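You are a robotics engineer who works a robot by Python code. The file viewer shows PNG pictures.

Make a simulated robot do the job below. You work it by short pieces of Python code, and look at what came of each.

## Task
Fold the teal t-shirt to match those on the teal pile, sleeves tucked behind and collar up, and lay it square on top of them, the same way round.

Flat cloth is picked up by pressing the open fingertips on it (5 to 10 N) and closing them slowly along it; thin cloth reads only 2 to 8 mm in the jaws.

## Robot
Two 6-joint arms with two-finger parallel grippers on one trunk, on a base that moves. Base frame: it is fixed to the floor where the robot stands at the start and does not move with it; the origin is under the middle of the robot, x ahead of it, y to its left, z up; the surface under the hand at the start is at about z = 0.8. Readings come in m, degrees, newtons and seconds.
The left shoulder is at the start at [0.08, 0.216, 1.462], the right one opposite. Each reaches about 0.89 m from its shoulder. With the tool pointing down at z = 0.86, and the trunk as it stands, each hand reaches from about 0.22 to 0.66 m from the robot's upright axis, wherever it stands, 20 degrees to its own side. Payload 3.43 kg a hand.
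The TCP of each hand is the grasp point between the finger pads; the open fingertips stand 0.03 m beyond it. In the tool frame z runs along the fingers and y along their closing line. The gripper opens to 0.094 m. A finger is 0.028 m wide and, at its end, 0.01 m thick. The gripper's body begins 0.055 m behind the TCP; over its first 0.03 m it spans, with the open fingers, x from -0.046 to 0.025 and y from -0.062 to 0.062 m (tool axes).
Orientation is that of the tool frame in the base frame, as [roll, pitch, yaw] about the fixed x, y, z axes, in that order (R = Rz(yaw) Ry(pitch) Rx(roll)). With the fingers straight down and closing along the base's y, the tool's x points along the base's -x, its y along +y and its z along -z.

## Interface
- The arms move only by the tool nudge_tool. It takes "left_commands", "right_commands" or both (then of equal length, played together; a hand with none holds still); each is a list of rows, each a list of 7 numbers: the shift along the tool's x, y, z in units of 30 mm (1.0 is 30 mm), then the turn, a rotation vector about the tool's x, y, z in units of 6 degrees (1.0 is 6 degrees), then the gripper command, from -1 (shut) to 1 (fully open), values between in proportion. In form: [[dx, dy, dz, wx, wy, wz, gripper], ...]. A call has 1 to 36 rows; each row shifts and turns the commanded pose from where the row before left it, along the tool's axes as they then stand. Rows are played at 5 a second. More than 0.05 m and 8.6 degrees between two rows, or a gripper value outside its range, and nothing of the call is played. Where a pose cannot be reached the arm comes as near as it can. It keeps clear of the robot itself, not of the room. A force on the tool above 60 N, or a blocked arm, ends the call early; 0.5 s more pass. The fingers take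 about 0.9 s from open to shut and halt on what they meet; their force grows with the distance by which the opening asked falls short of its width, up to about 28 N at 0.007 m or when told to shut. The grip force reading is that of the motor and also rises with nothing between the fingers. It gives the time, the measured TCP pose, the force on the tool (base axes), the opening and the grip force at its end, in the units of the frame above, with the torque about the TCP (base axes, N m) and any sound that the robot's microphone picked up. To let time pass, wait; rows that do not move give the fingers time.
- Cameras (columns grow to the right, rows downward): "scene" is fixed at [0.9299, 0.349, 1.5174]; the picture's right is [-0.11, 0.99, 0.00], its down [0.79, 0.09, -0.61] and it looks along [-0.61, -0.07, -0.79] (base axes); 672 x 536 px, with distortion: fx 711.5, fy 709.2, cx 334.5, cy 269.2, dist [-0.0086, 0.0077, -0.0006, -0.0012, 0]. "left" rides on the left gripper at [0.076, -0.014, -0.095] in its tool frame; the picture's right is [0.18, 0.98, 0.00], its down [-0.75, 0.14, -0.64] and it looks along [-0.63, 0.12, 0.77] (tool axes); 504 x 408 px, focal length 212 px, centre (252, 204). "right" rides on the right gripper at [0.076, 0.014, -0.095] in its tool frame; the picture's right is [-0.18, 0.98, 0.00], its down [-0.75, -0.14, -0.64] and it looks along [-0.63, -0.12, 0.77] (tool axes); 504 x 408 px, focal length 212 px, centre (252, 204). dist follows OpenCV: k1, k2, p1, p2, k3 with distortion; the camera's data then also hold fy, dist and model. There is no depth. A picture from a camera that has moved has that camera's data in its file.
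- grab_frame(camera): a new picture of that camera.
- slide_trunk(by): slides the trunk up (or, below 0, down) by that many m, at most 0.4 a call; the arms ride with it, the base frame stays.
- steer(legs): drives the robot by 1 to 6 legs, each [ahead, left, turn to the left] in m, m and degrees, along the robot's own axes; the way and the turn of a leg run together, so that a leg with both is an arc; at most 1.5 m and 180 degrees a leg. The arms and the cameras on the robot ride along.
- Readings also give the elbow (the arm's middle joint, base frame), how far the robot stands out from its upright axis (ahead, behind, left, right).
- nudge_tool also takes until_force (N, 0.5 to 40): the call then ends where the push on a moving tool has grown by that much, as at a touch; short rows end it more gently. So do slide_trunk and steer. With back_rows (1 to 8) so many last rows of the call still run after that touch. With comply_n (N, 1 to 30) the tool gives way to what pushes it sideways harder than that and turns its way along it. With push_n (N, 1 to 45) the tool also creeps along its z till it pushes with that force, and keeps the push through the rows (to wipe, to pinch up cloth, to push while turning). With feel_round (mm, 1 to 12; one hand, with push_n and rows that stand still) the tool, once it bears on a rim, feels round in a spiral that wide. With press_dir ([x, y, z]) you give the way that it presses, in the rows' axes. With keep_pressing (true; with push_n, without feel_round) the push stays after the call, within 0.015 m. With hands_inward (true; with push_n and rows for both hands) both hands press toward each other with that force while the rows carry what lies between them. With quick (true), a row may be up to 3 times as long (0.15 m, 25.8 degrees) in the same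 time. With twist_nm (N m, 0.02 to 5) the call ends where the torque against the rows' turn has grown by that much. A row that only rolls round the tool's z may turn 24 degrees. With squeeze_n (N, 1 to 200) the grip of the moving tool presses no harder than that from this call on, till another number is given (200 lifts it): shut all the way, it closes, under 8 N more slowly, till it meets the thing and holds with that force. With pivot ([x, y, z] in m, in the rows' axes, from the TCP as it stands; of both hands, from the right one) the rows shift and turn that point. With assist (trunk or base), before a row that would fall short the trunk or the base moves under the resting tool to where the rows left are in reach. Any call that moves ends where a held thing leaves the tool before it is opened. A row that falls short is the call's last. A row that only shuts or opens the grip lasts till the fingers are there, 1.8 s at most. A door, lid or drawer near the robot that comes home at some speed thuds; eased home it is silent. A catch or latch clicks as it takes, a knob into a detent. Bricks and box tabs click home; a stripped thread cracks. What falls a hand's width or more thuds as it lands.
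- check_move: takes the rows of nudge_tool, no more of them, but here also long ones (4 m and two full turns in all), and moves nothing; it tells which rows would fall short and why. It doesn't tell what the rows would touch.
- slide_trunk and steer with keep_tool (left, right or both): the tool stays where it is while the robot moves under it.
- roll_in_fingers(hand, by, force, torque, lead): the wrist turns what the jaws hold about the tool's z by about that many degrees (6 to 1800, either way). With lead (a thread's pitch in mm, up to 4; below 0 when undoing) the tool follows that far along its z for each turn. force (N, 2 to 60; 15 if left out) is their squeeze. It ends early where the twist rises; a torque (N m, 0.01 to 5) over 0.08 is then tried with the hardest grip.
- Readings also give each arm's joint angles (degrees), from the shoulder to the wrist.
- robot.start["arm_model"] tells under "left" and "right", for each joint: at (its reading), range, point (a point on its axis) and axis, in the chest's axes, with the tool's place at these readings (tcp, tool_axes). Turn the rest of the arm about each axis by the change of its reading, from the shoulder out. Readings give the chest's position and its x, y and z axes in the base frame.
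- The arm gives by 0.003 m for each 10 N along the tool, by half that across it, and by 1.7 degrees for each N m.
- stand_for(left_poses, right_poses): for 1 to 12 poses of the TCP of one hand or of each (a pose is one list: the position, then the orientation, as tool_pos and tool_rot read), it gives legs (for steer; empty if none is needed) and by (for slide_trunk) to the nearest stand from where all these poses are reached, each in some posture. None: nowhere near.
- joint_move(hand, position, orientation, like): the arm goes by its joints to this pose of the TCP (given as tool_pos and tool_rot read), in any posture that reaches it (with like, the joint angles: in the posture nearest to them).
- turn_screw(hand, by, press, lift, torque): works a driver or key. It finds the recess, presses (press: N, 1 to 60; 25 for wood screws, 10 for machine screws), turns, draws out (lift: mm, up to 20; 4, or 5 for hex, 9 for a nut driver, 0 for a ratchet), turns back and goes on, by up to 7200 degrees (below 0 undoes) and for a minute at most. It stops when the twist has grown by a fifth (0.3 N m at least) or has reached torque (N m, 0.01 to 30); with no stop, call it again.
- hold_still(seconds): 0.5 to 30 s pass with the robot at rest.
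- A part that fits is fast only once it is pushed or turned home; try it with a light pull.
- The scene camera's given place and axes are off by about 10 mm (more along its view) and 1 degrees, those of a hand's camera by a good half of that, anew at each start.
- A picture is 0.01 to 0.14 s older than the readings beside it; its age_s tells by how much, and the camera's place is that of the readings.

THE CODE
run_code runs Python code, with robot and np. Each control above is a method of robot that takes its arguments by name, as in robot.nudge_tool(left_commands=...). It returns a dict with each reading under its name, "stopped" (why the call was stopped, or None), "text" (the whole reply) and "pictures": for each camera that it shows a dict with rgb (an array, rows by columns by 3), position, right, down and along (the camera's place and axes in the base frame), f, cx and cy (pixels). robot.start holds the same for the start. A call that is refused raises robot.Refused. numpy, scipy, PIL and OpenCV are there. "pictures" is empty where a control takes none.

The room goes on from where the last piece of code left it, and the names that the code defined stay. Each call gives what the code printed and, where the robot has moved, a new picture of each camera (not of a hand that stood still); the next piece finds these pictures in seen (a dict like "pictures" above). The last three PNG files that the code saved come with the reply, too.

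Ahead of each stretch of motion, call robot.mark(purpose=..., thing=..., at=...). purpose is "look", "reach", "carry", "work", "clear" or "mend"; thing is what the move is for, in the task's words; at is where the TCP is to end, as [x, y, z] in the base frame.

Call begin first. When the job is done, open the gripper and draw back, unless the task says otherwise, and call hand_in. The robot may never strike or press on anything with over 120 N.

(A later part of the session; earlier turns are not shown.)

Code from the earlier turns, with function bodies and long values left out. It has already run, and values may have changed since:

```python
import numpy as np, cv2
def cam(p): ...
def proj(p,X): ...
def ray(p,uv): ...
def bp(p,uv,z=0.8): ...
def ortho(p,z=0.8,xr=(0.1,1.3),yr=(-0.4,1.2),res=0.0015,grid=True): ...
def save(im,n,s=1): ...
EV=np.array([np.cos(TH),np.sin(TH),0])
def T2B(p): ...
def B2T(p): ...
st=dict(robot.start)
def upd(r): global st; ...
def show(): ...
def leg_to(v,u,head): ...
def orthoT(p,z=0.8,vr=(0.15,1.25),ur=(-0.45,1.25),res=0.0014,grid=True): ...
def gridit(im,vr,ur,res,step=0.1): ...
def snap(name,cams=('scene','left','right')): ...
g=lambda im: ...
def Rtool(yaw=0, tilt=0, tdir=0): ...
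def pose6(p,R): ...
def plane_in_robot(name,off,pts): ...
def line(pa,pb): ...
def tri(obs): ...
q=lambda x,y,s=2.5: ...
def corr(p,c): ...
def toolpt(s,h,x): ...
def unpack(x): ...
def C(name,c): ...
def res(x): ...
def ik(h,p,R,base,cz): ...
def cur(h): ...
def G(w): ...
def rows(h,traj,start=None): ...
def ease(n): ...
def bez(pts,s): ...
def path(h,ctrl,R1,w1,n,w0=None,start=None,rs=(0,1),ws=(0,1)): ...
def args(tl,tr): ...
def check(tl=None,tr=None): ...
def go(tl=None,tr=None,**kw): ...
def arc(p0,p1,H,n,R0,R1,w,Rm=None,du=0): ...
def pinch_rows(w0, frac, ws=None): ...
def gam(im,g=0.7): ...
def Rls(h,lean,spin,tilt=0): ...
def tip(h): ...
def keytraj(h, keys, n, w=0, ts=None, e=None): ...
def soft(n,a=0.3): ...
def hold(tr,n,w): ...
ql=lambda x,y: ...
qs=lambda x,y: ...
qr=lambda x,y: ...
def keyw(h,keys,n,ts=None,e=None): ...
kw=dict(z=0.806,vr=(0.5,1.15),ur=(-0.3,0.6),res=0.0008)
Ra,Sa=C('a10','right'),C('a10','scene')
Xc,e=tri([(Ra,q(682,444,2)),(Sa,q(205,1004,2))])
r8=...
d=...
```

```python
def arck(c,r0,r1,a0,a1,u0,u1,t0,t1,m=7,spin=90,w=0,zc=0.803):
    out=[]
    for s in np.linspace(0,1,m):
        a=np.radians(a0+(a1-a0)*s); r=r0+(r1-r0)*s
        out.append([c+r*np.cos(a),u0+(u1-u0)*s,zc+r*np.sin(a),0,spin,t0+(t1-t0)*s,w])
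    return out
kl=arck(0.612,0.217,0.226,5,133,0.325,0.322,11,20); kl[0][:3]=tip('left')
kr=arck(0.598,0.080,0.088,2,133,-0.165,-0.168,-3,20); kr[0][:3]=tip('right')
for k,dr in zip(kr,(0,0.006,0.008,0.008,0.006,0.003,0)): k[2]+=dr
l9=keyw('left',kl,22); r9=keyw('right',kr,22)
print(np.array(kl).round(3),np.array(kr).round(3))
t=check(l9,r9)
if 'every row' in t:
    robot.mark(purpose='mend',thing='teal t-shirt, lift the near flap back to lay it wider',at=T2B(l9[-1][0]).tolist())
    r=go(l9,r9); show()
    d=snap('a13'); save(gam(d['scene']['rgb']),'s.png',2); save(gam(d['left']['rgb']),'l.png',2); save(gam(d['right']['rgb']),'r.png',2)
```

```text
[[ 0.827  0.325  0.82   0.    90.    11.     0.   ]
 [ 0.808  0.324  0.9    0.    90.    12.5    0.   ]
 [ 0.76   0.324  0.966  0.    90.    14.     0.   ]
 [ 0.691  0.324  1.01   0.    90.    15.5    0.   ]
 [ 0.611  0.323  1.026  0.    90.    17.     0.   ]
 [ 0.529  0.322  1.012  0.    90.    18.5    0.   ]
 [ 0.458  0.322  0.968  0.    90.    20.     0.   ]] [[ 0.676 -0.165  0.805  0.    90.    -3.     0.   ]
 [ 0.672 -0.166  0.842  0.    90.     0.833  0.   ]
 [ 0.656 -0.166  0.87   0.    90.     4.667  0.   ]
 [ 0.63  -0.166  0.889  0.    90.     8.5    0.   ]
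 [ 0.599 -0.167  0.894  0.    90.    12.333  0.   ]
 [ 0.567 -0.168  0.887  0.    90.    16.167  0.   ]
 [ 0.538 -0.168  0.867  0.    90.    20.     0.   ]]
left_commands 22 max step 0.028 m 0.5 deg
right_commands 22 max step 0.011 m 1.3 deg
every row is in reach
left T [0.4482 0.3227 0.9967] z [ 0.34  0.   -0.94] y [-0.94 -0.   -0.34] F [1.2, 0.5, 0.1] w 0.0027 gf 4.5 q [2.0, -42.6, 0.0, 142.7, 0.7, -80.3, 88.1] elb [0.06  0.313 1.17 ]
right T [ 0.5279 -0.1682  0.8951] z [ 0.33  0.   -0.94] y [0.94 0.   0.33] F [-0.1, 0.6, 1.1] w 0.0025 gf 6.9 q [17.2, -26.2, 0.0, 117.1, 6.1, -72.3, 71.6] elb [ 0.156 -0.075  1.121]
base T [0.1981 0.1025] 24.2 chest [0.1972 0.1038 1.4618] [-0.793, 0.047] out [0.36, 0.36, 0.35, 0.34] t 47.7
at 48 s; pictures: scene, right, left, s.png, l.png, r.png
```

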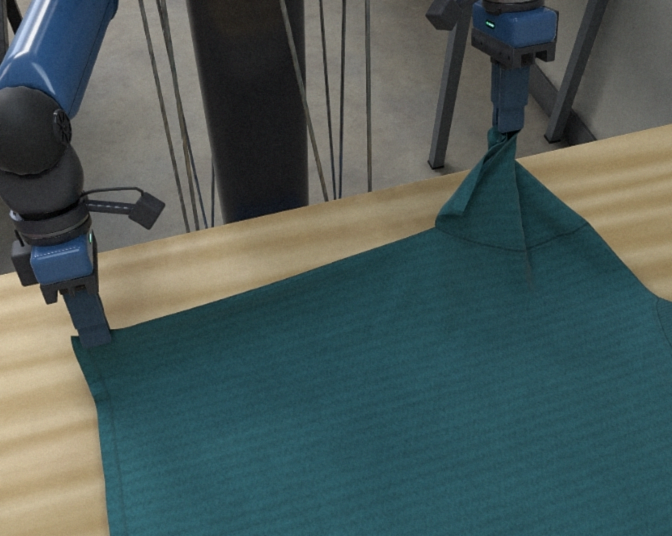

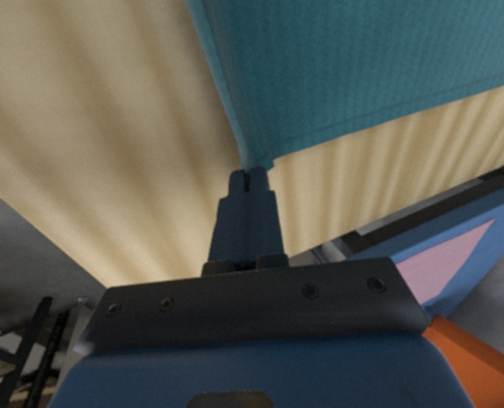

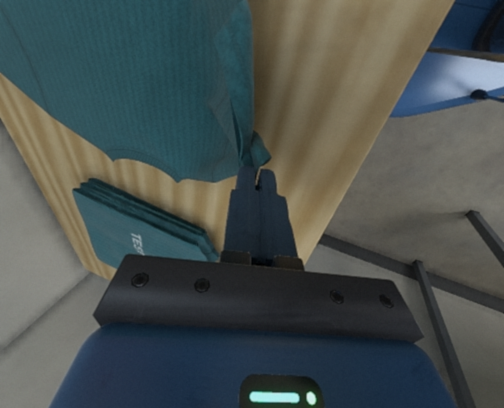

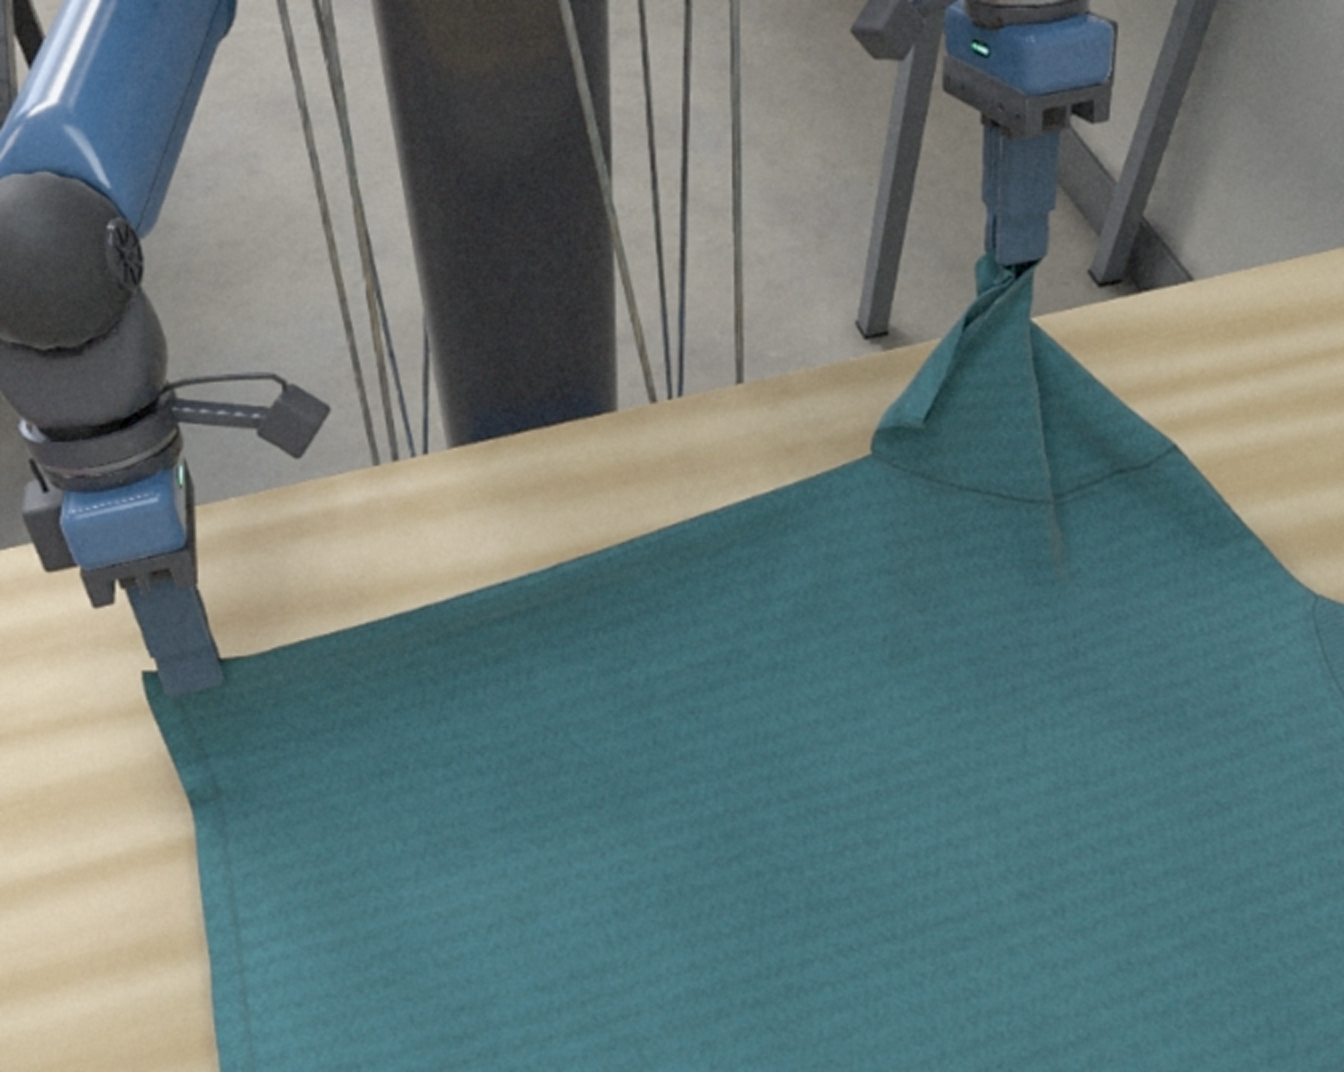

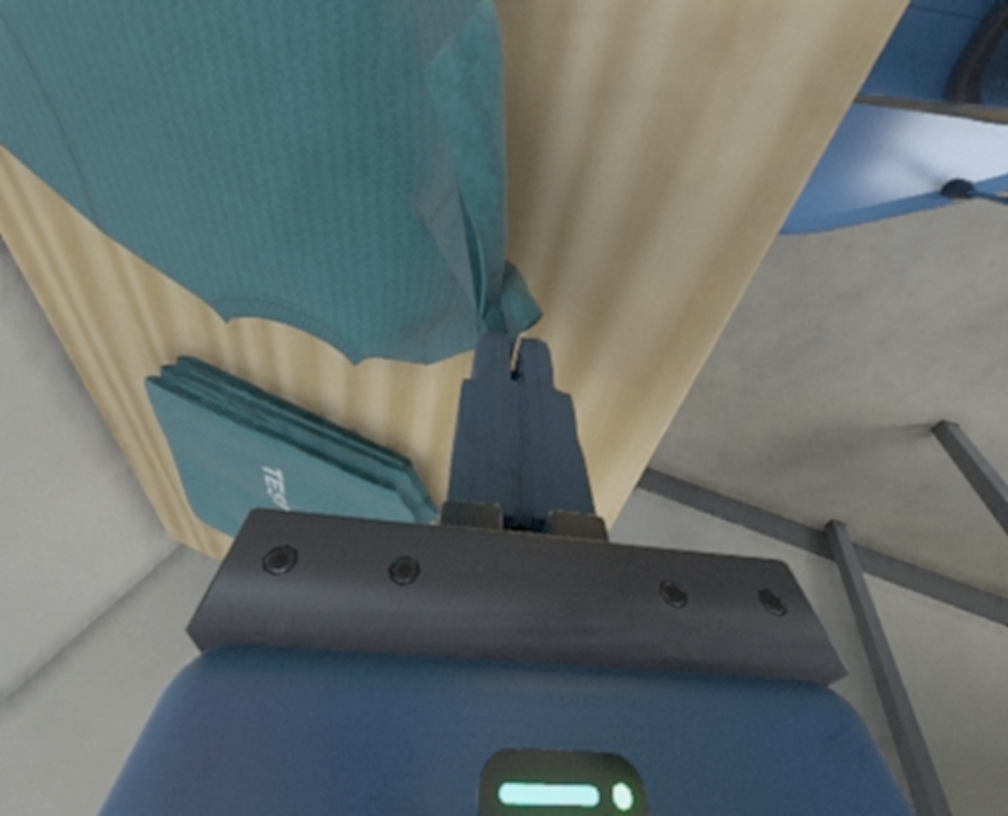

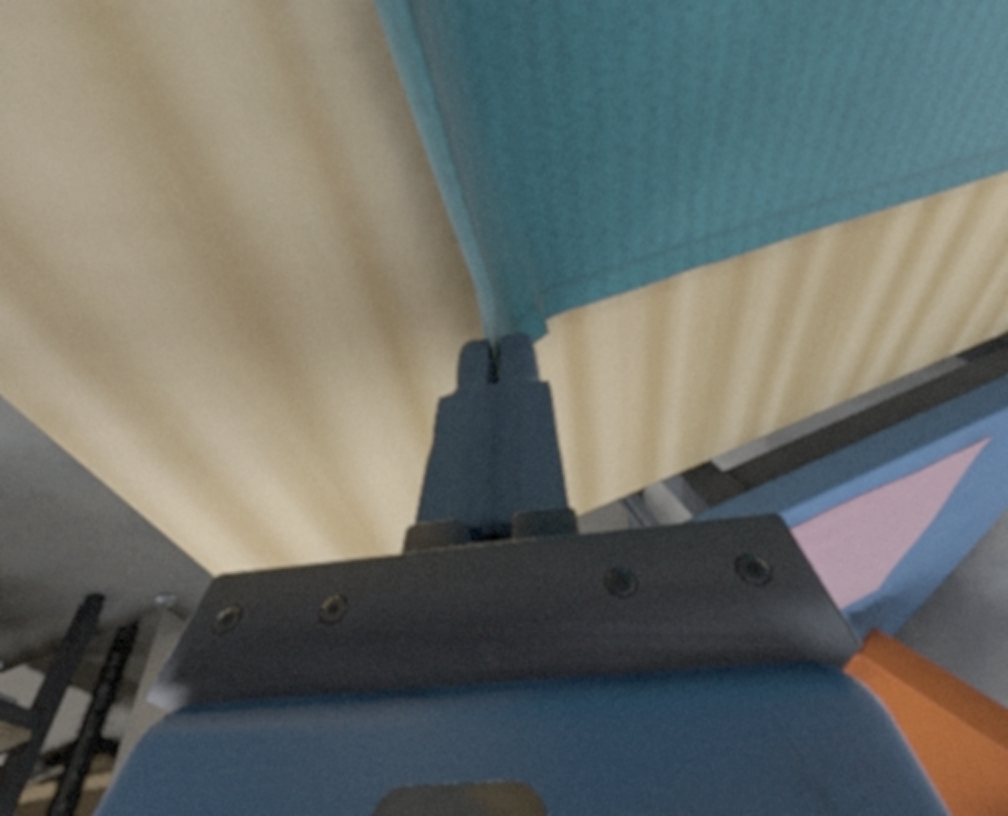

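```python
robot.mark(purpose='work',thing='teal t-shirt, draw it toward the table edge',at=(np.array(st['left_tool_pos'])-0.195*EV).tolist())
r=upd(robot.steer(legs=[[-0.195,0.001,0.0]])); show()
d=snap('a14'); save(gam(d['scene']['rgb']),'s.png',2)
kw=dict(z=0.802,vr=(0.25,1.0),ur=(-0.3,0.65),res=0.0008)
save(gam(orthoT(C('a14','scene'),**kw)),'os.png'); save(gam(orthoT(C('a14','left'),**kw)),'ol.png')
```

```text
left T [0.2522 0.3229 0.9969] z [ 0.34 -0.   -0.94] y [-0.94  0.   -0.34] F [0.8, 1.5, -1.5] w 0.0027 gf 4.3 q [1.7, -42.7, 0.0, 142.7, 0.6, -79.9, 88.3] elb [-0.135  0.315  1.171]
right T [ 0.3309 -0.1678  0.8959] z [ 0.34  0.   -0.94] y [0.94 0.   0.34] F [0.6, 0.5, -0.2] w 0.0025 gf 7.1 q [17.3, -26.4, 0.0, 117.2, 6.1, -72.0, 71.6] elb [-0.04  -0.072  1.121]
base T [0.0023 0.1079] 23.8 chest [-0.0001  0.1048  1.4618] [-0.793, 0.047] out [0.36, 0.38, 0.36, 0.35] t 49.9
at 50 s; pictures: scene, right, left, s.png, os.png, ol.png
```

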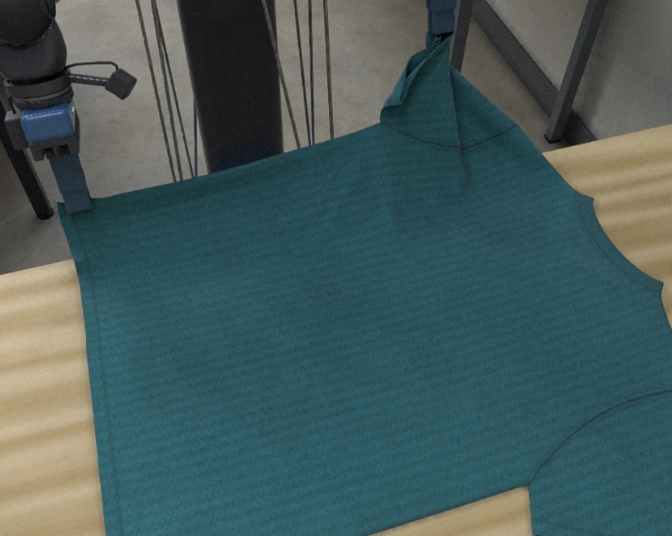

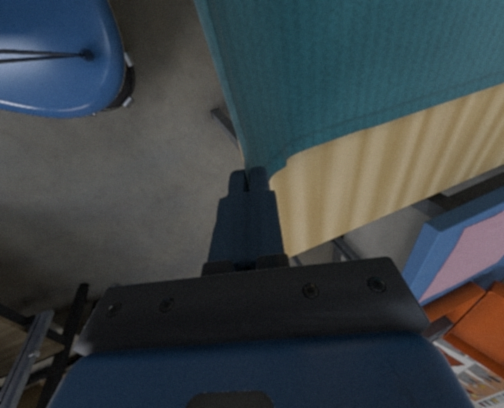

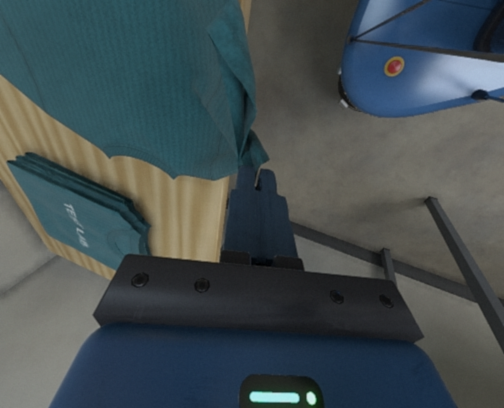

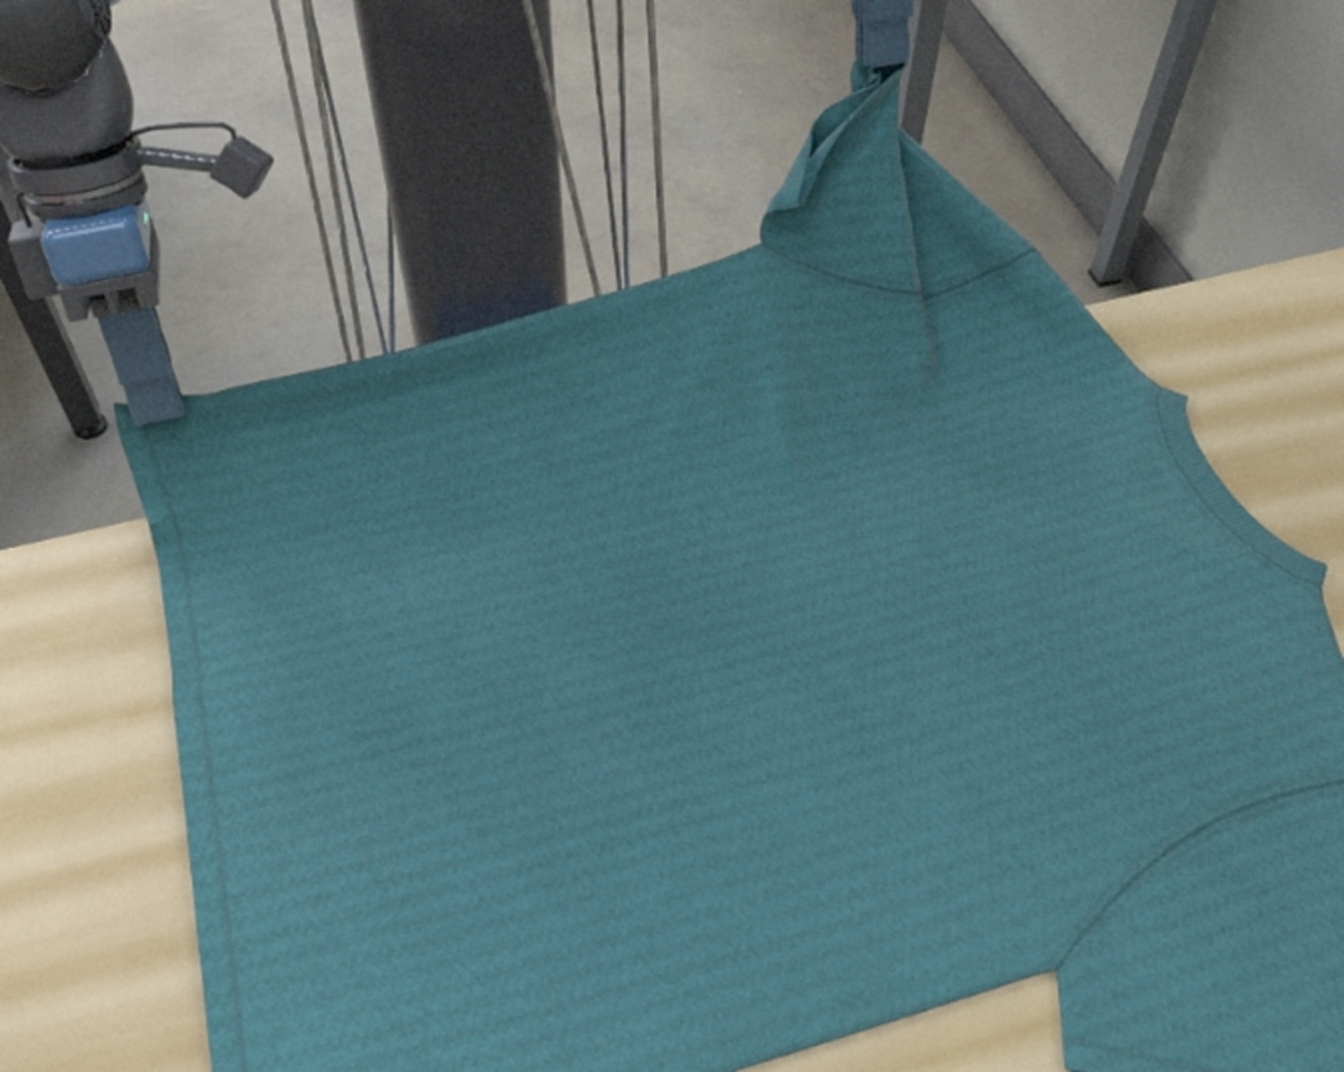

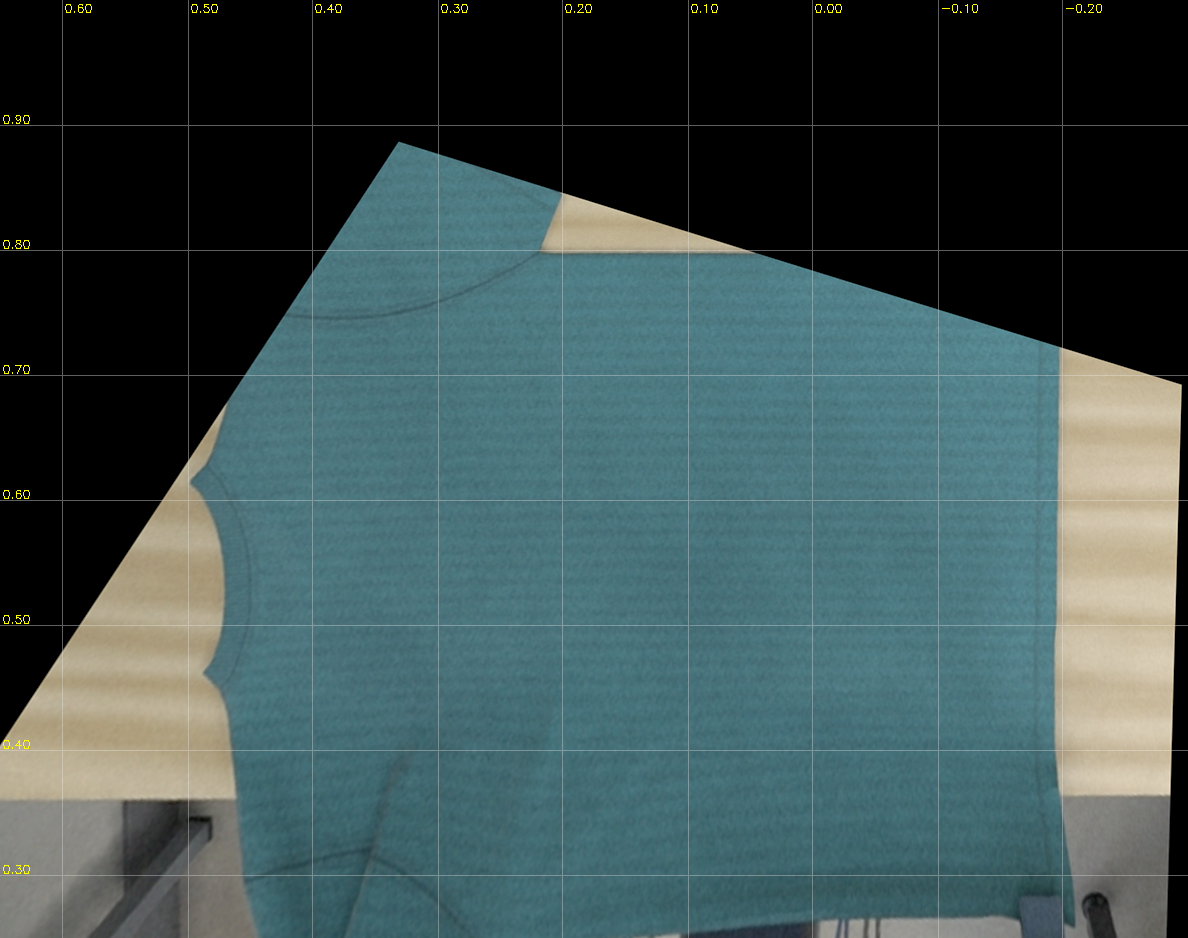

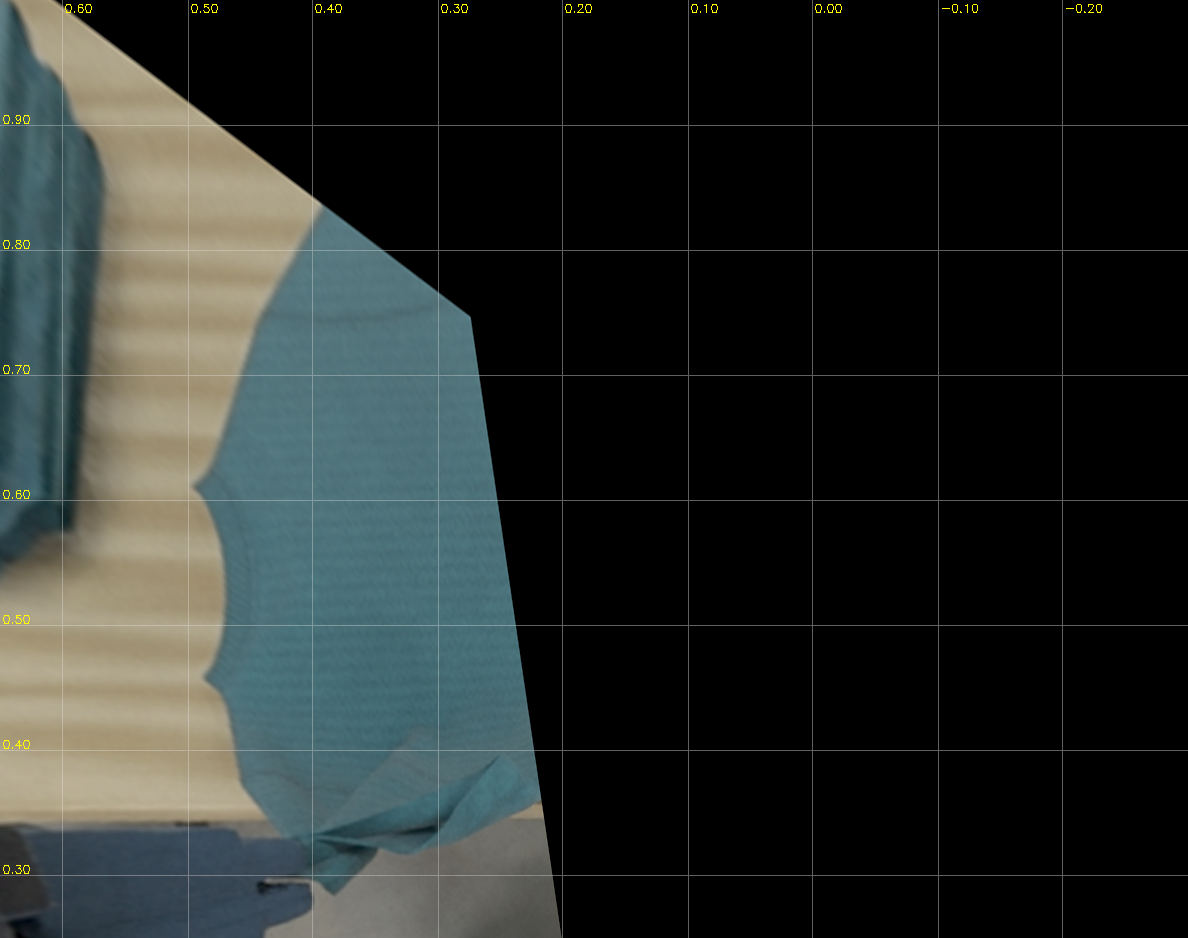

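```python
kl=arck(0.405,0.2,0.18,131,7,0.323,0.298,20,0); kl[0][:3]=tip('left')
kr=arck(0.411,0.085,0.068,137,14,-0.168,-0.168,20,-12); kr[0][:3]=tip('right')
for k,dr in zip(kl,(0,0,-0.006,-0.010,-0.008,-0.004,0)): k[2]+=dr
l10=keyw('left',kl,22); r10=keyw('right',kr,22)
print(np.array(kl).round(3),np.array(kr).round(3))
t=check(l10,r10)
if 'every row' in t:
    robot.mark(purpose='work',thing='teal t-shirt, fold near side and sleeve over the back',at=T2B(l10[-1][0]).tolist())
    r=go(l10,r10); show()
    d=snap('a15'); save(gam(d['scene']['rgb']),'s.png',2)
    kw=dict(z=0.812,vr=(0.3,0.95),ur=(-0.3,0.6),res=0.0008)
    save(gam(orthoT(C('a15','scene'),**kw)),'os.png'); save(gam(d['left']['rgb']),'l.png',2)
```

```text
[[ 0.262  0.323  0.969  0.    90.    20.     0.   ]
 [ 0.337  0.319  0.987  0.    90.    16.667  0.   ]
 [ 0.406  0.315  0.99   0.    90.    13.333  0.   ]
 [ 0.473  0.31   0.97   0.    90.    10.     0.   ]
 [ 0.529  0.306  0.934  0.    90.     6.667  0.   ]
 [ 0.567  0.302  0.884  0.    90.     3.333  0.   ]
 [ 0.584  0.298  0.825  0.    90.     0.     0.   ]] [[  0.341  -0.168   0.868   0.     90.     20.      0.   ]
 [  0.374  -0.168   0.877   0.     90.     14.667   0.   ]
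 [  0.403  -0.168   0.882   0.     90.      9.333   0.   ]
 [  0.43   -0.168   0.877   0.     90.      4.      0.   ]
 [  0.453  -0.168   0.863   0.     90.     -1.333   0.   ]
 [  0.469  -0.168   0.843   0.     90.     -6.667   0.   ]
 [  0.477  -0.168   0.819   0.     90.    -12.      0.   ]]
left_commands 22 max step 0.024 m 1.1 deg
right_commands 22 max step 0.010 m 1.7 deg
every row is in reach
left T [0.5865 0.2978 0.8542] z [ 0.  0. -1.] y [-1.  0. -0.] F [0.5, -0.1, 1.2] w 0.0027 gf 4.4 q [-2.5, 27.1, 0.0, 51.9, -0.2, -78.9, 92.7] elb [0.281 0.312 1.156]
right T [ 0.4851 -0.1681  0.8483] z [-0.21  0.   -0.98] y [ 0.98 -0.   -0.21] F [-0.9, -1.0, -0.3] w 0.0025 gf 7.3 q [7.3, 16.3, 0.0, 66.7, -1.4, -94.8, 82.7] elb [ 0.219 -0.129  1.125]
base T [0.0027 0.1078] 23.8 chest [0.0034 0.1049 1.4618] [-0.793, 0.047] out [0.63, 0.38, 0.36, 0.35] t 55.5
at 56 s; pictures: scene, right, left, s.png, os.png, l.png
```

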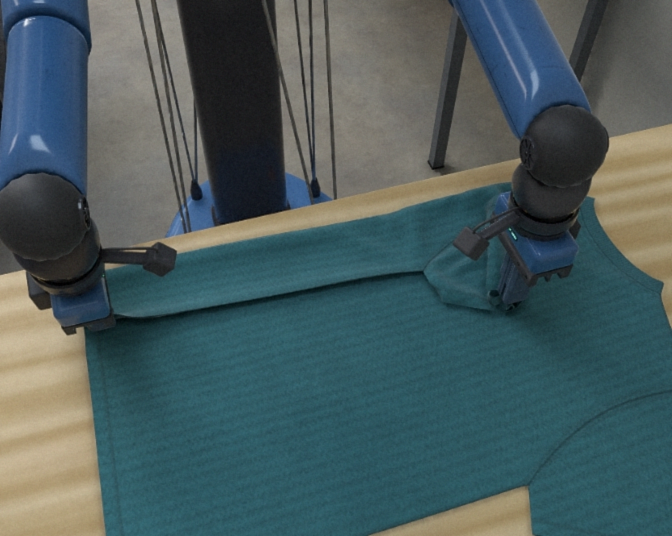

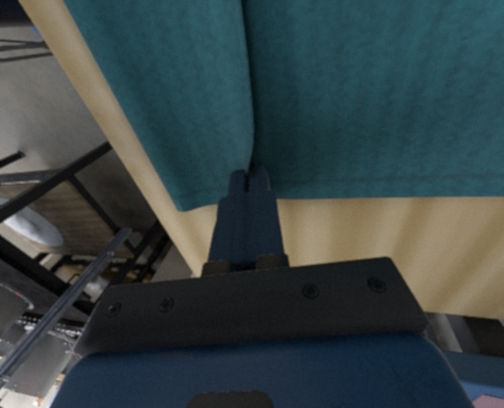

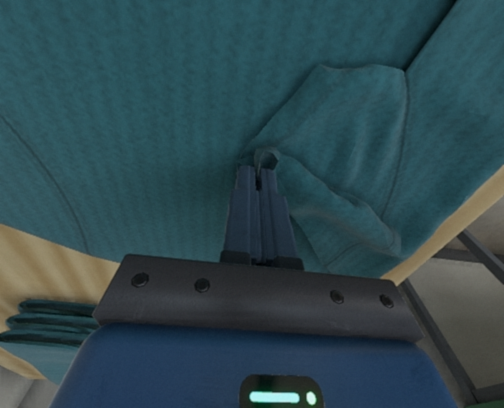

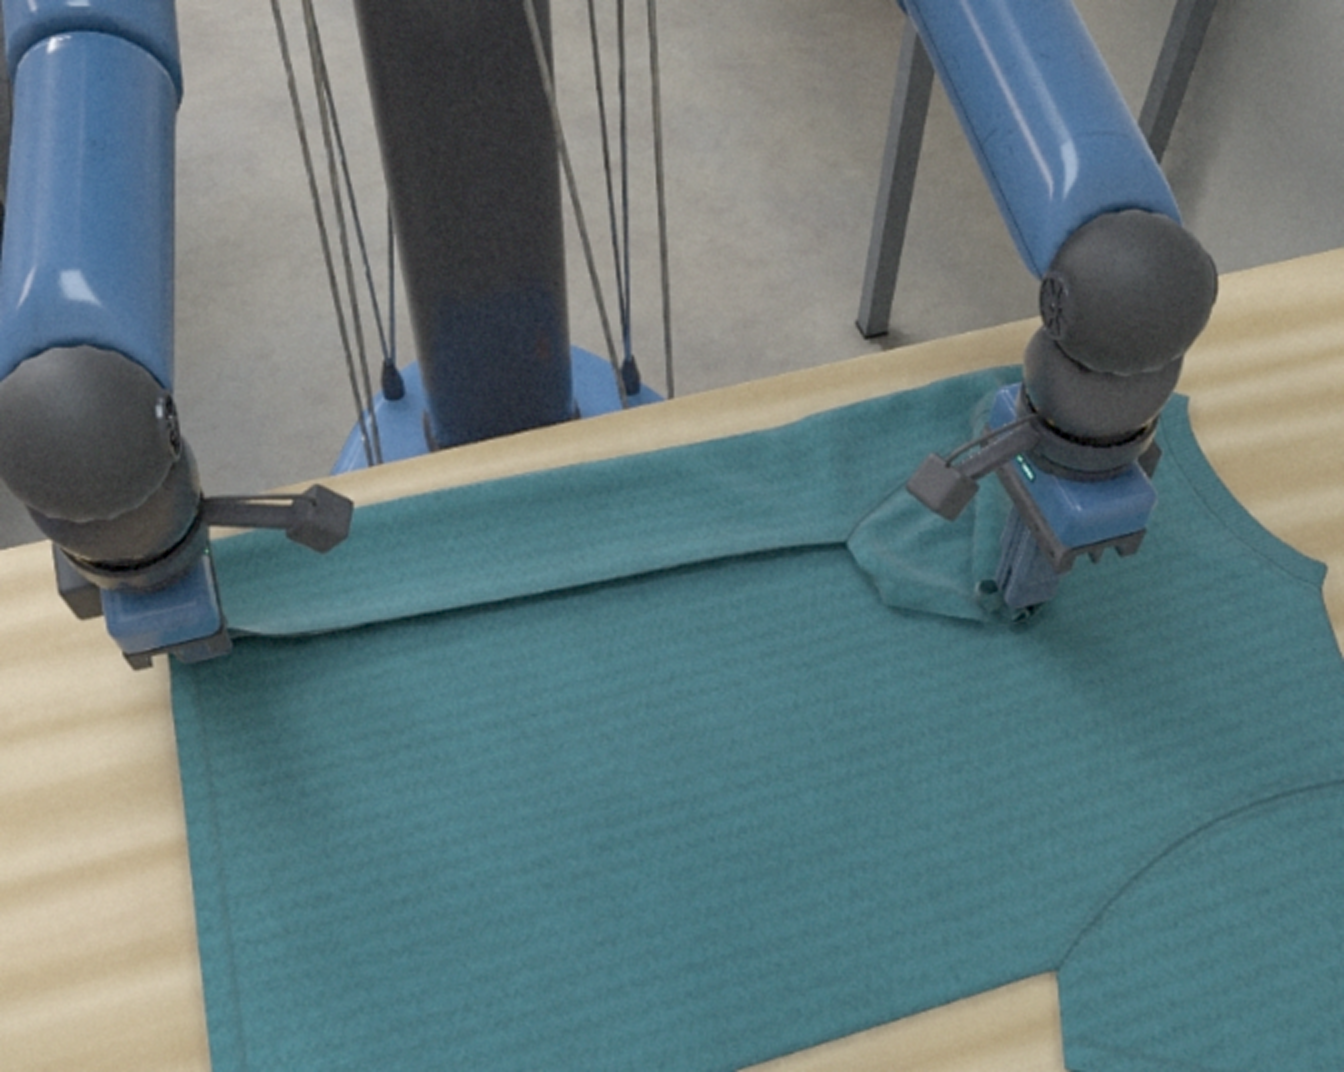

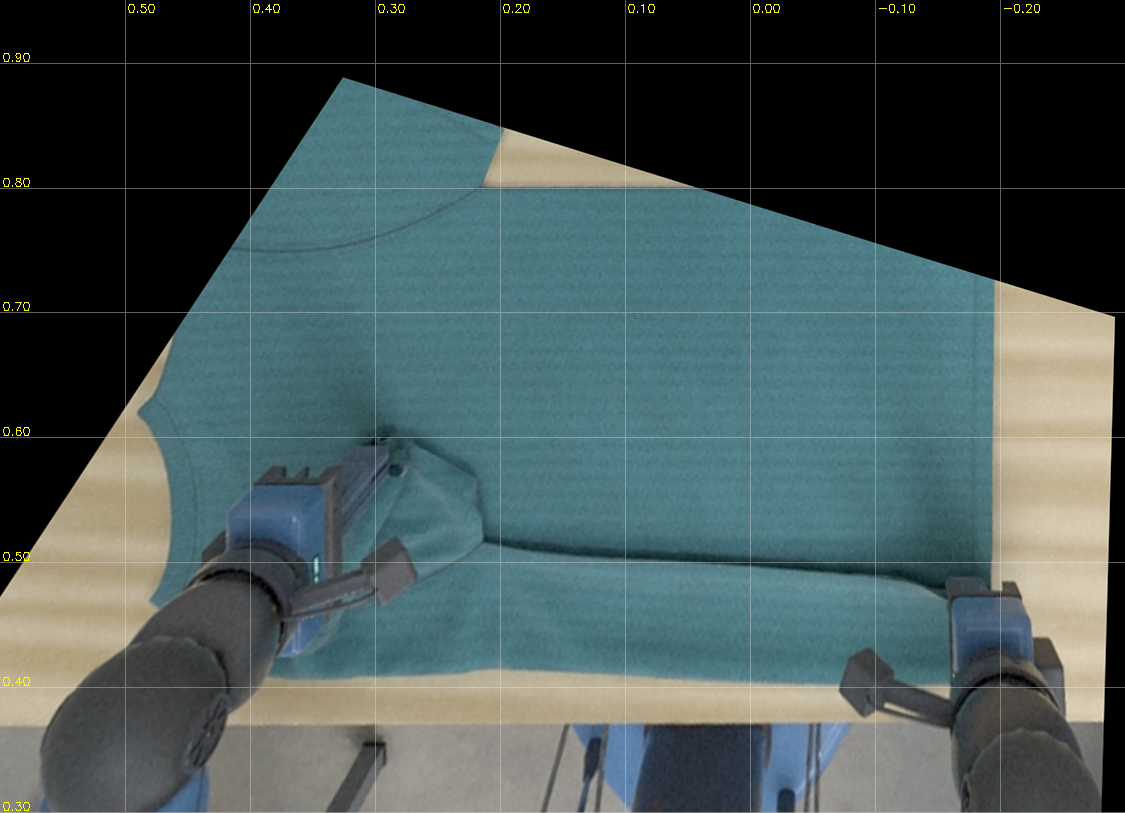

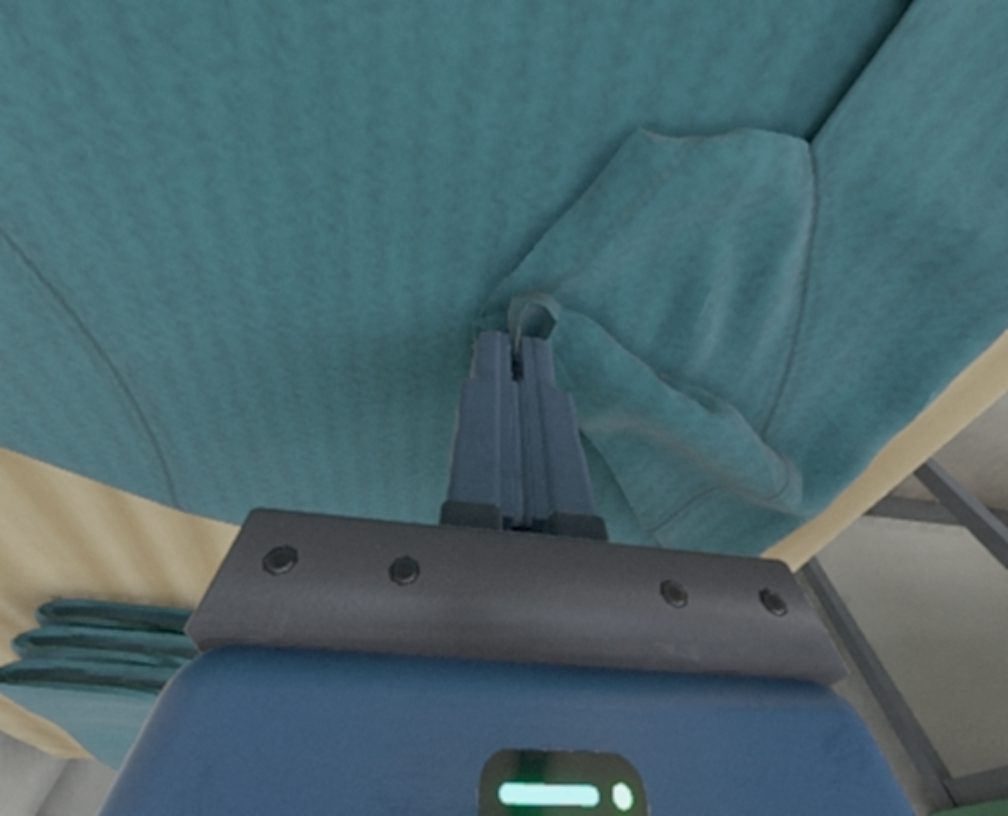

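```python
l11=keyw('left',[[*tip('left'),0,90,0,0],[0.587,0.303,0.818,0,90,0,0]],3)
r11=keyw('right',[[*tip('right'),0,90,-12,0],[0.489,-0.168,0.814,0,90,-14,0]],3)
l12=hold(l11,3,0.024)+keyw('left',[[0.587,0.303,0.818,0,90,0,0.024],[0.603,0.312,0.83,0,90,3,0.026],[0.61,0.315,0.875,0,90,6,0.03]],5)
r12=hold(r11,3,0.024)+keyw('right',[[0.489,-0.168,0.814,0,90,-14,0.024],[0.512,-0.168,0.828,0,90,-10,0.026],[0.53,-0.168,0.875,0,90,-4,0.03]],5)
t=check(l11+l12,r11+r12)
if 'every row' in t:
    r=go(l11,r11)
    robot.mark(purpose='clear',thing='teal t-shirt, near side',at=T2B(l12[-1][0]).tolist())
    r=go(l12,r12); show()
    d=snap('a16'); save(gam(d['scene']['rgb']),'s.png',2)
    save(gam(orthoT(C('a16','scene'),**kw)),'os.png'); save(gam(d['left']['rgb']),'l.png',2)
```

```text
left_commands 11 max step 0.020 m 1.4 deg
right_commands 11 max step 0.022 m 2.6 deg
every row is in reach
left T [0.6062 0.3141 0.905 ] z [ 0.1   0.   -0.99] y [-0.99 -0.   -0.1 ] F [-0.6, -0.2, 0.1] w 0.0288 gf 0.0 q [-0.6, 24.4, 0.0, 65.3, -0.1, -83.7, 90.7] elb [0.268 0.318 1.147]
right T [ 0.5317 -0.1681  0.9054] z [-0.07  0.   -1.  ] y [ 1.    0.01 -0.07] F [-1.1, -1.0, -1.0] w 0.0297 gf 0.0 q [7.0, 18.0, 0.0, 75.4, -0.2, -97.1, 82.4] elb [ 0.228 -0.13   1.129]
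base T [0.0027 0.1078] 23.8 chest [0.0032 0.1049 1.4618] [-0.793, 0.047] out [0.64, 0.38, 0.36, 0.35] t 58.6
at 59 s; pictures: scene, right, left, s.png, os.png, l.png
```

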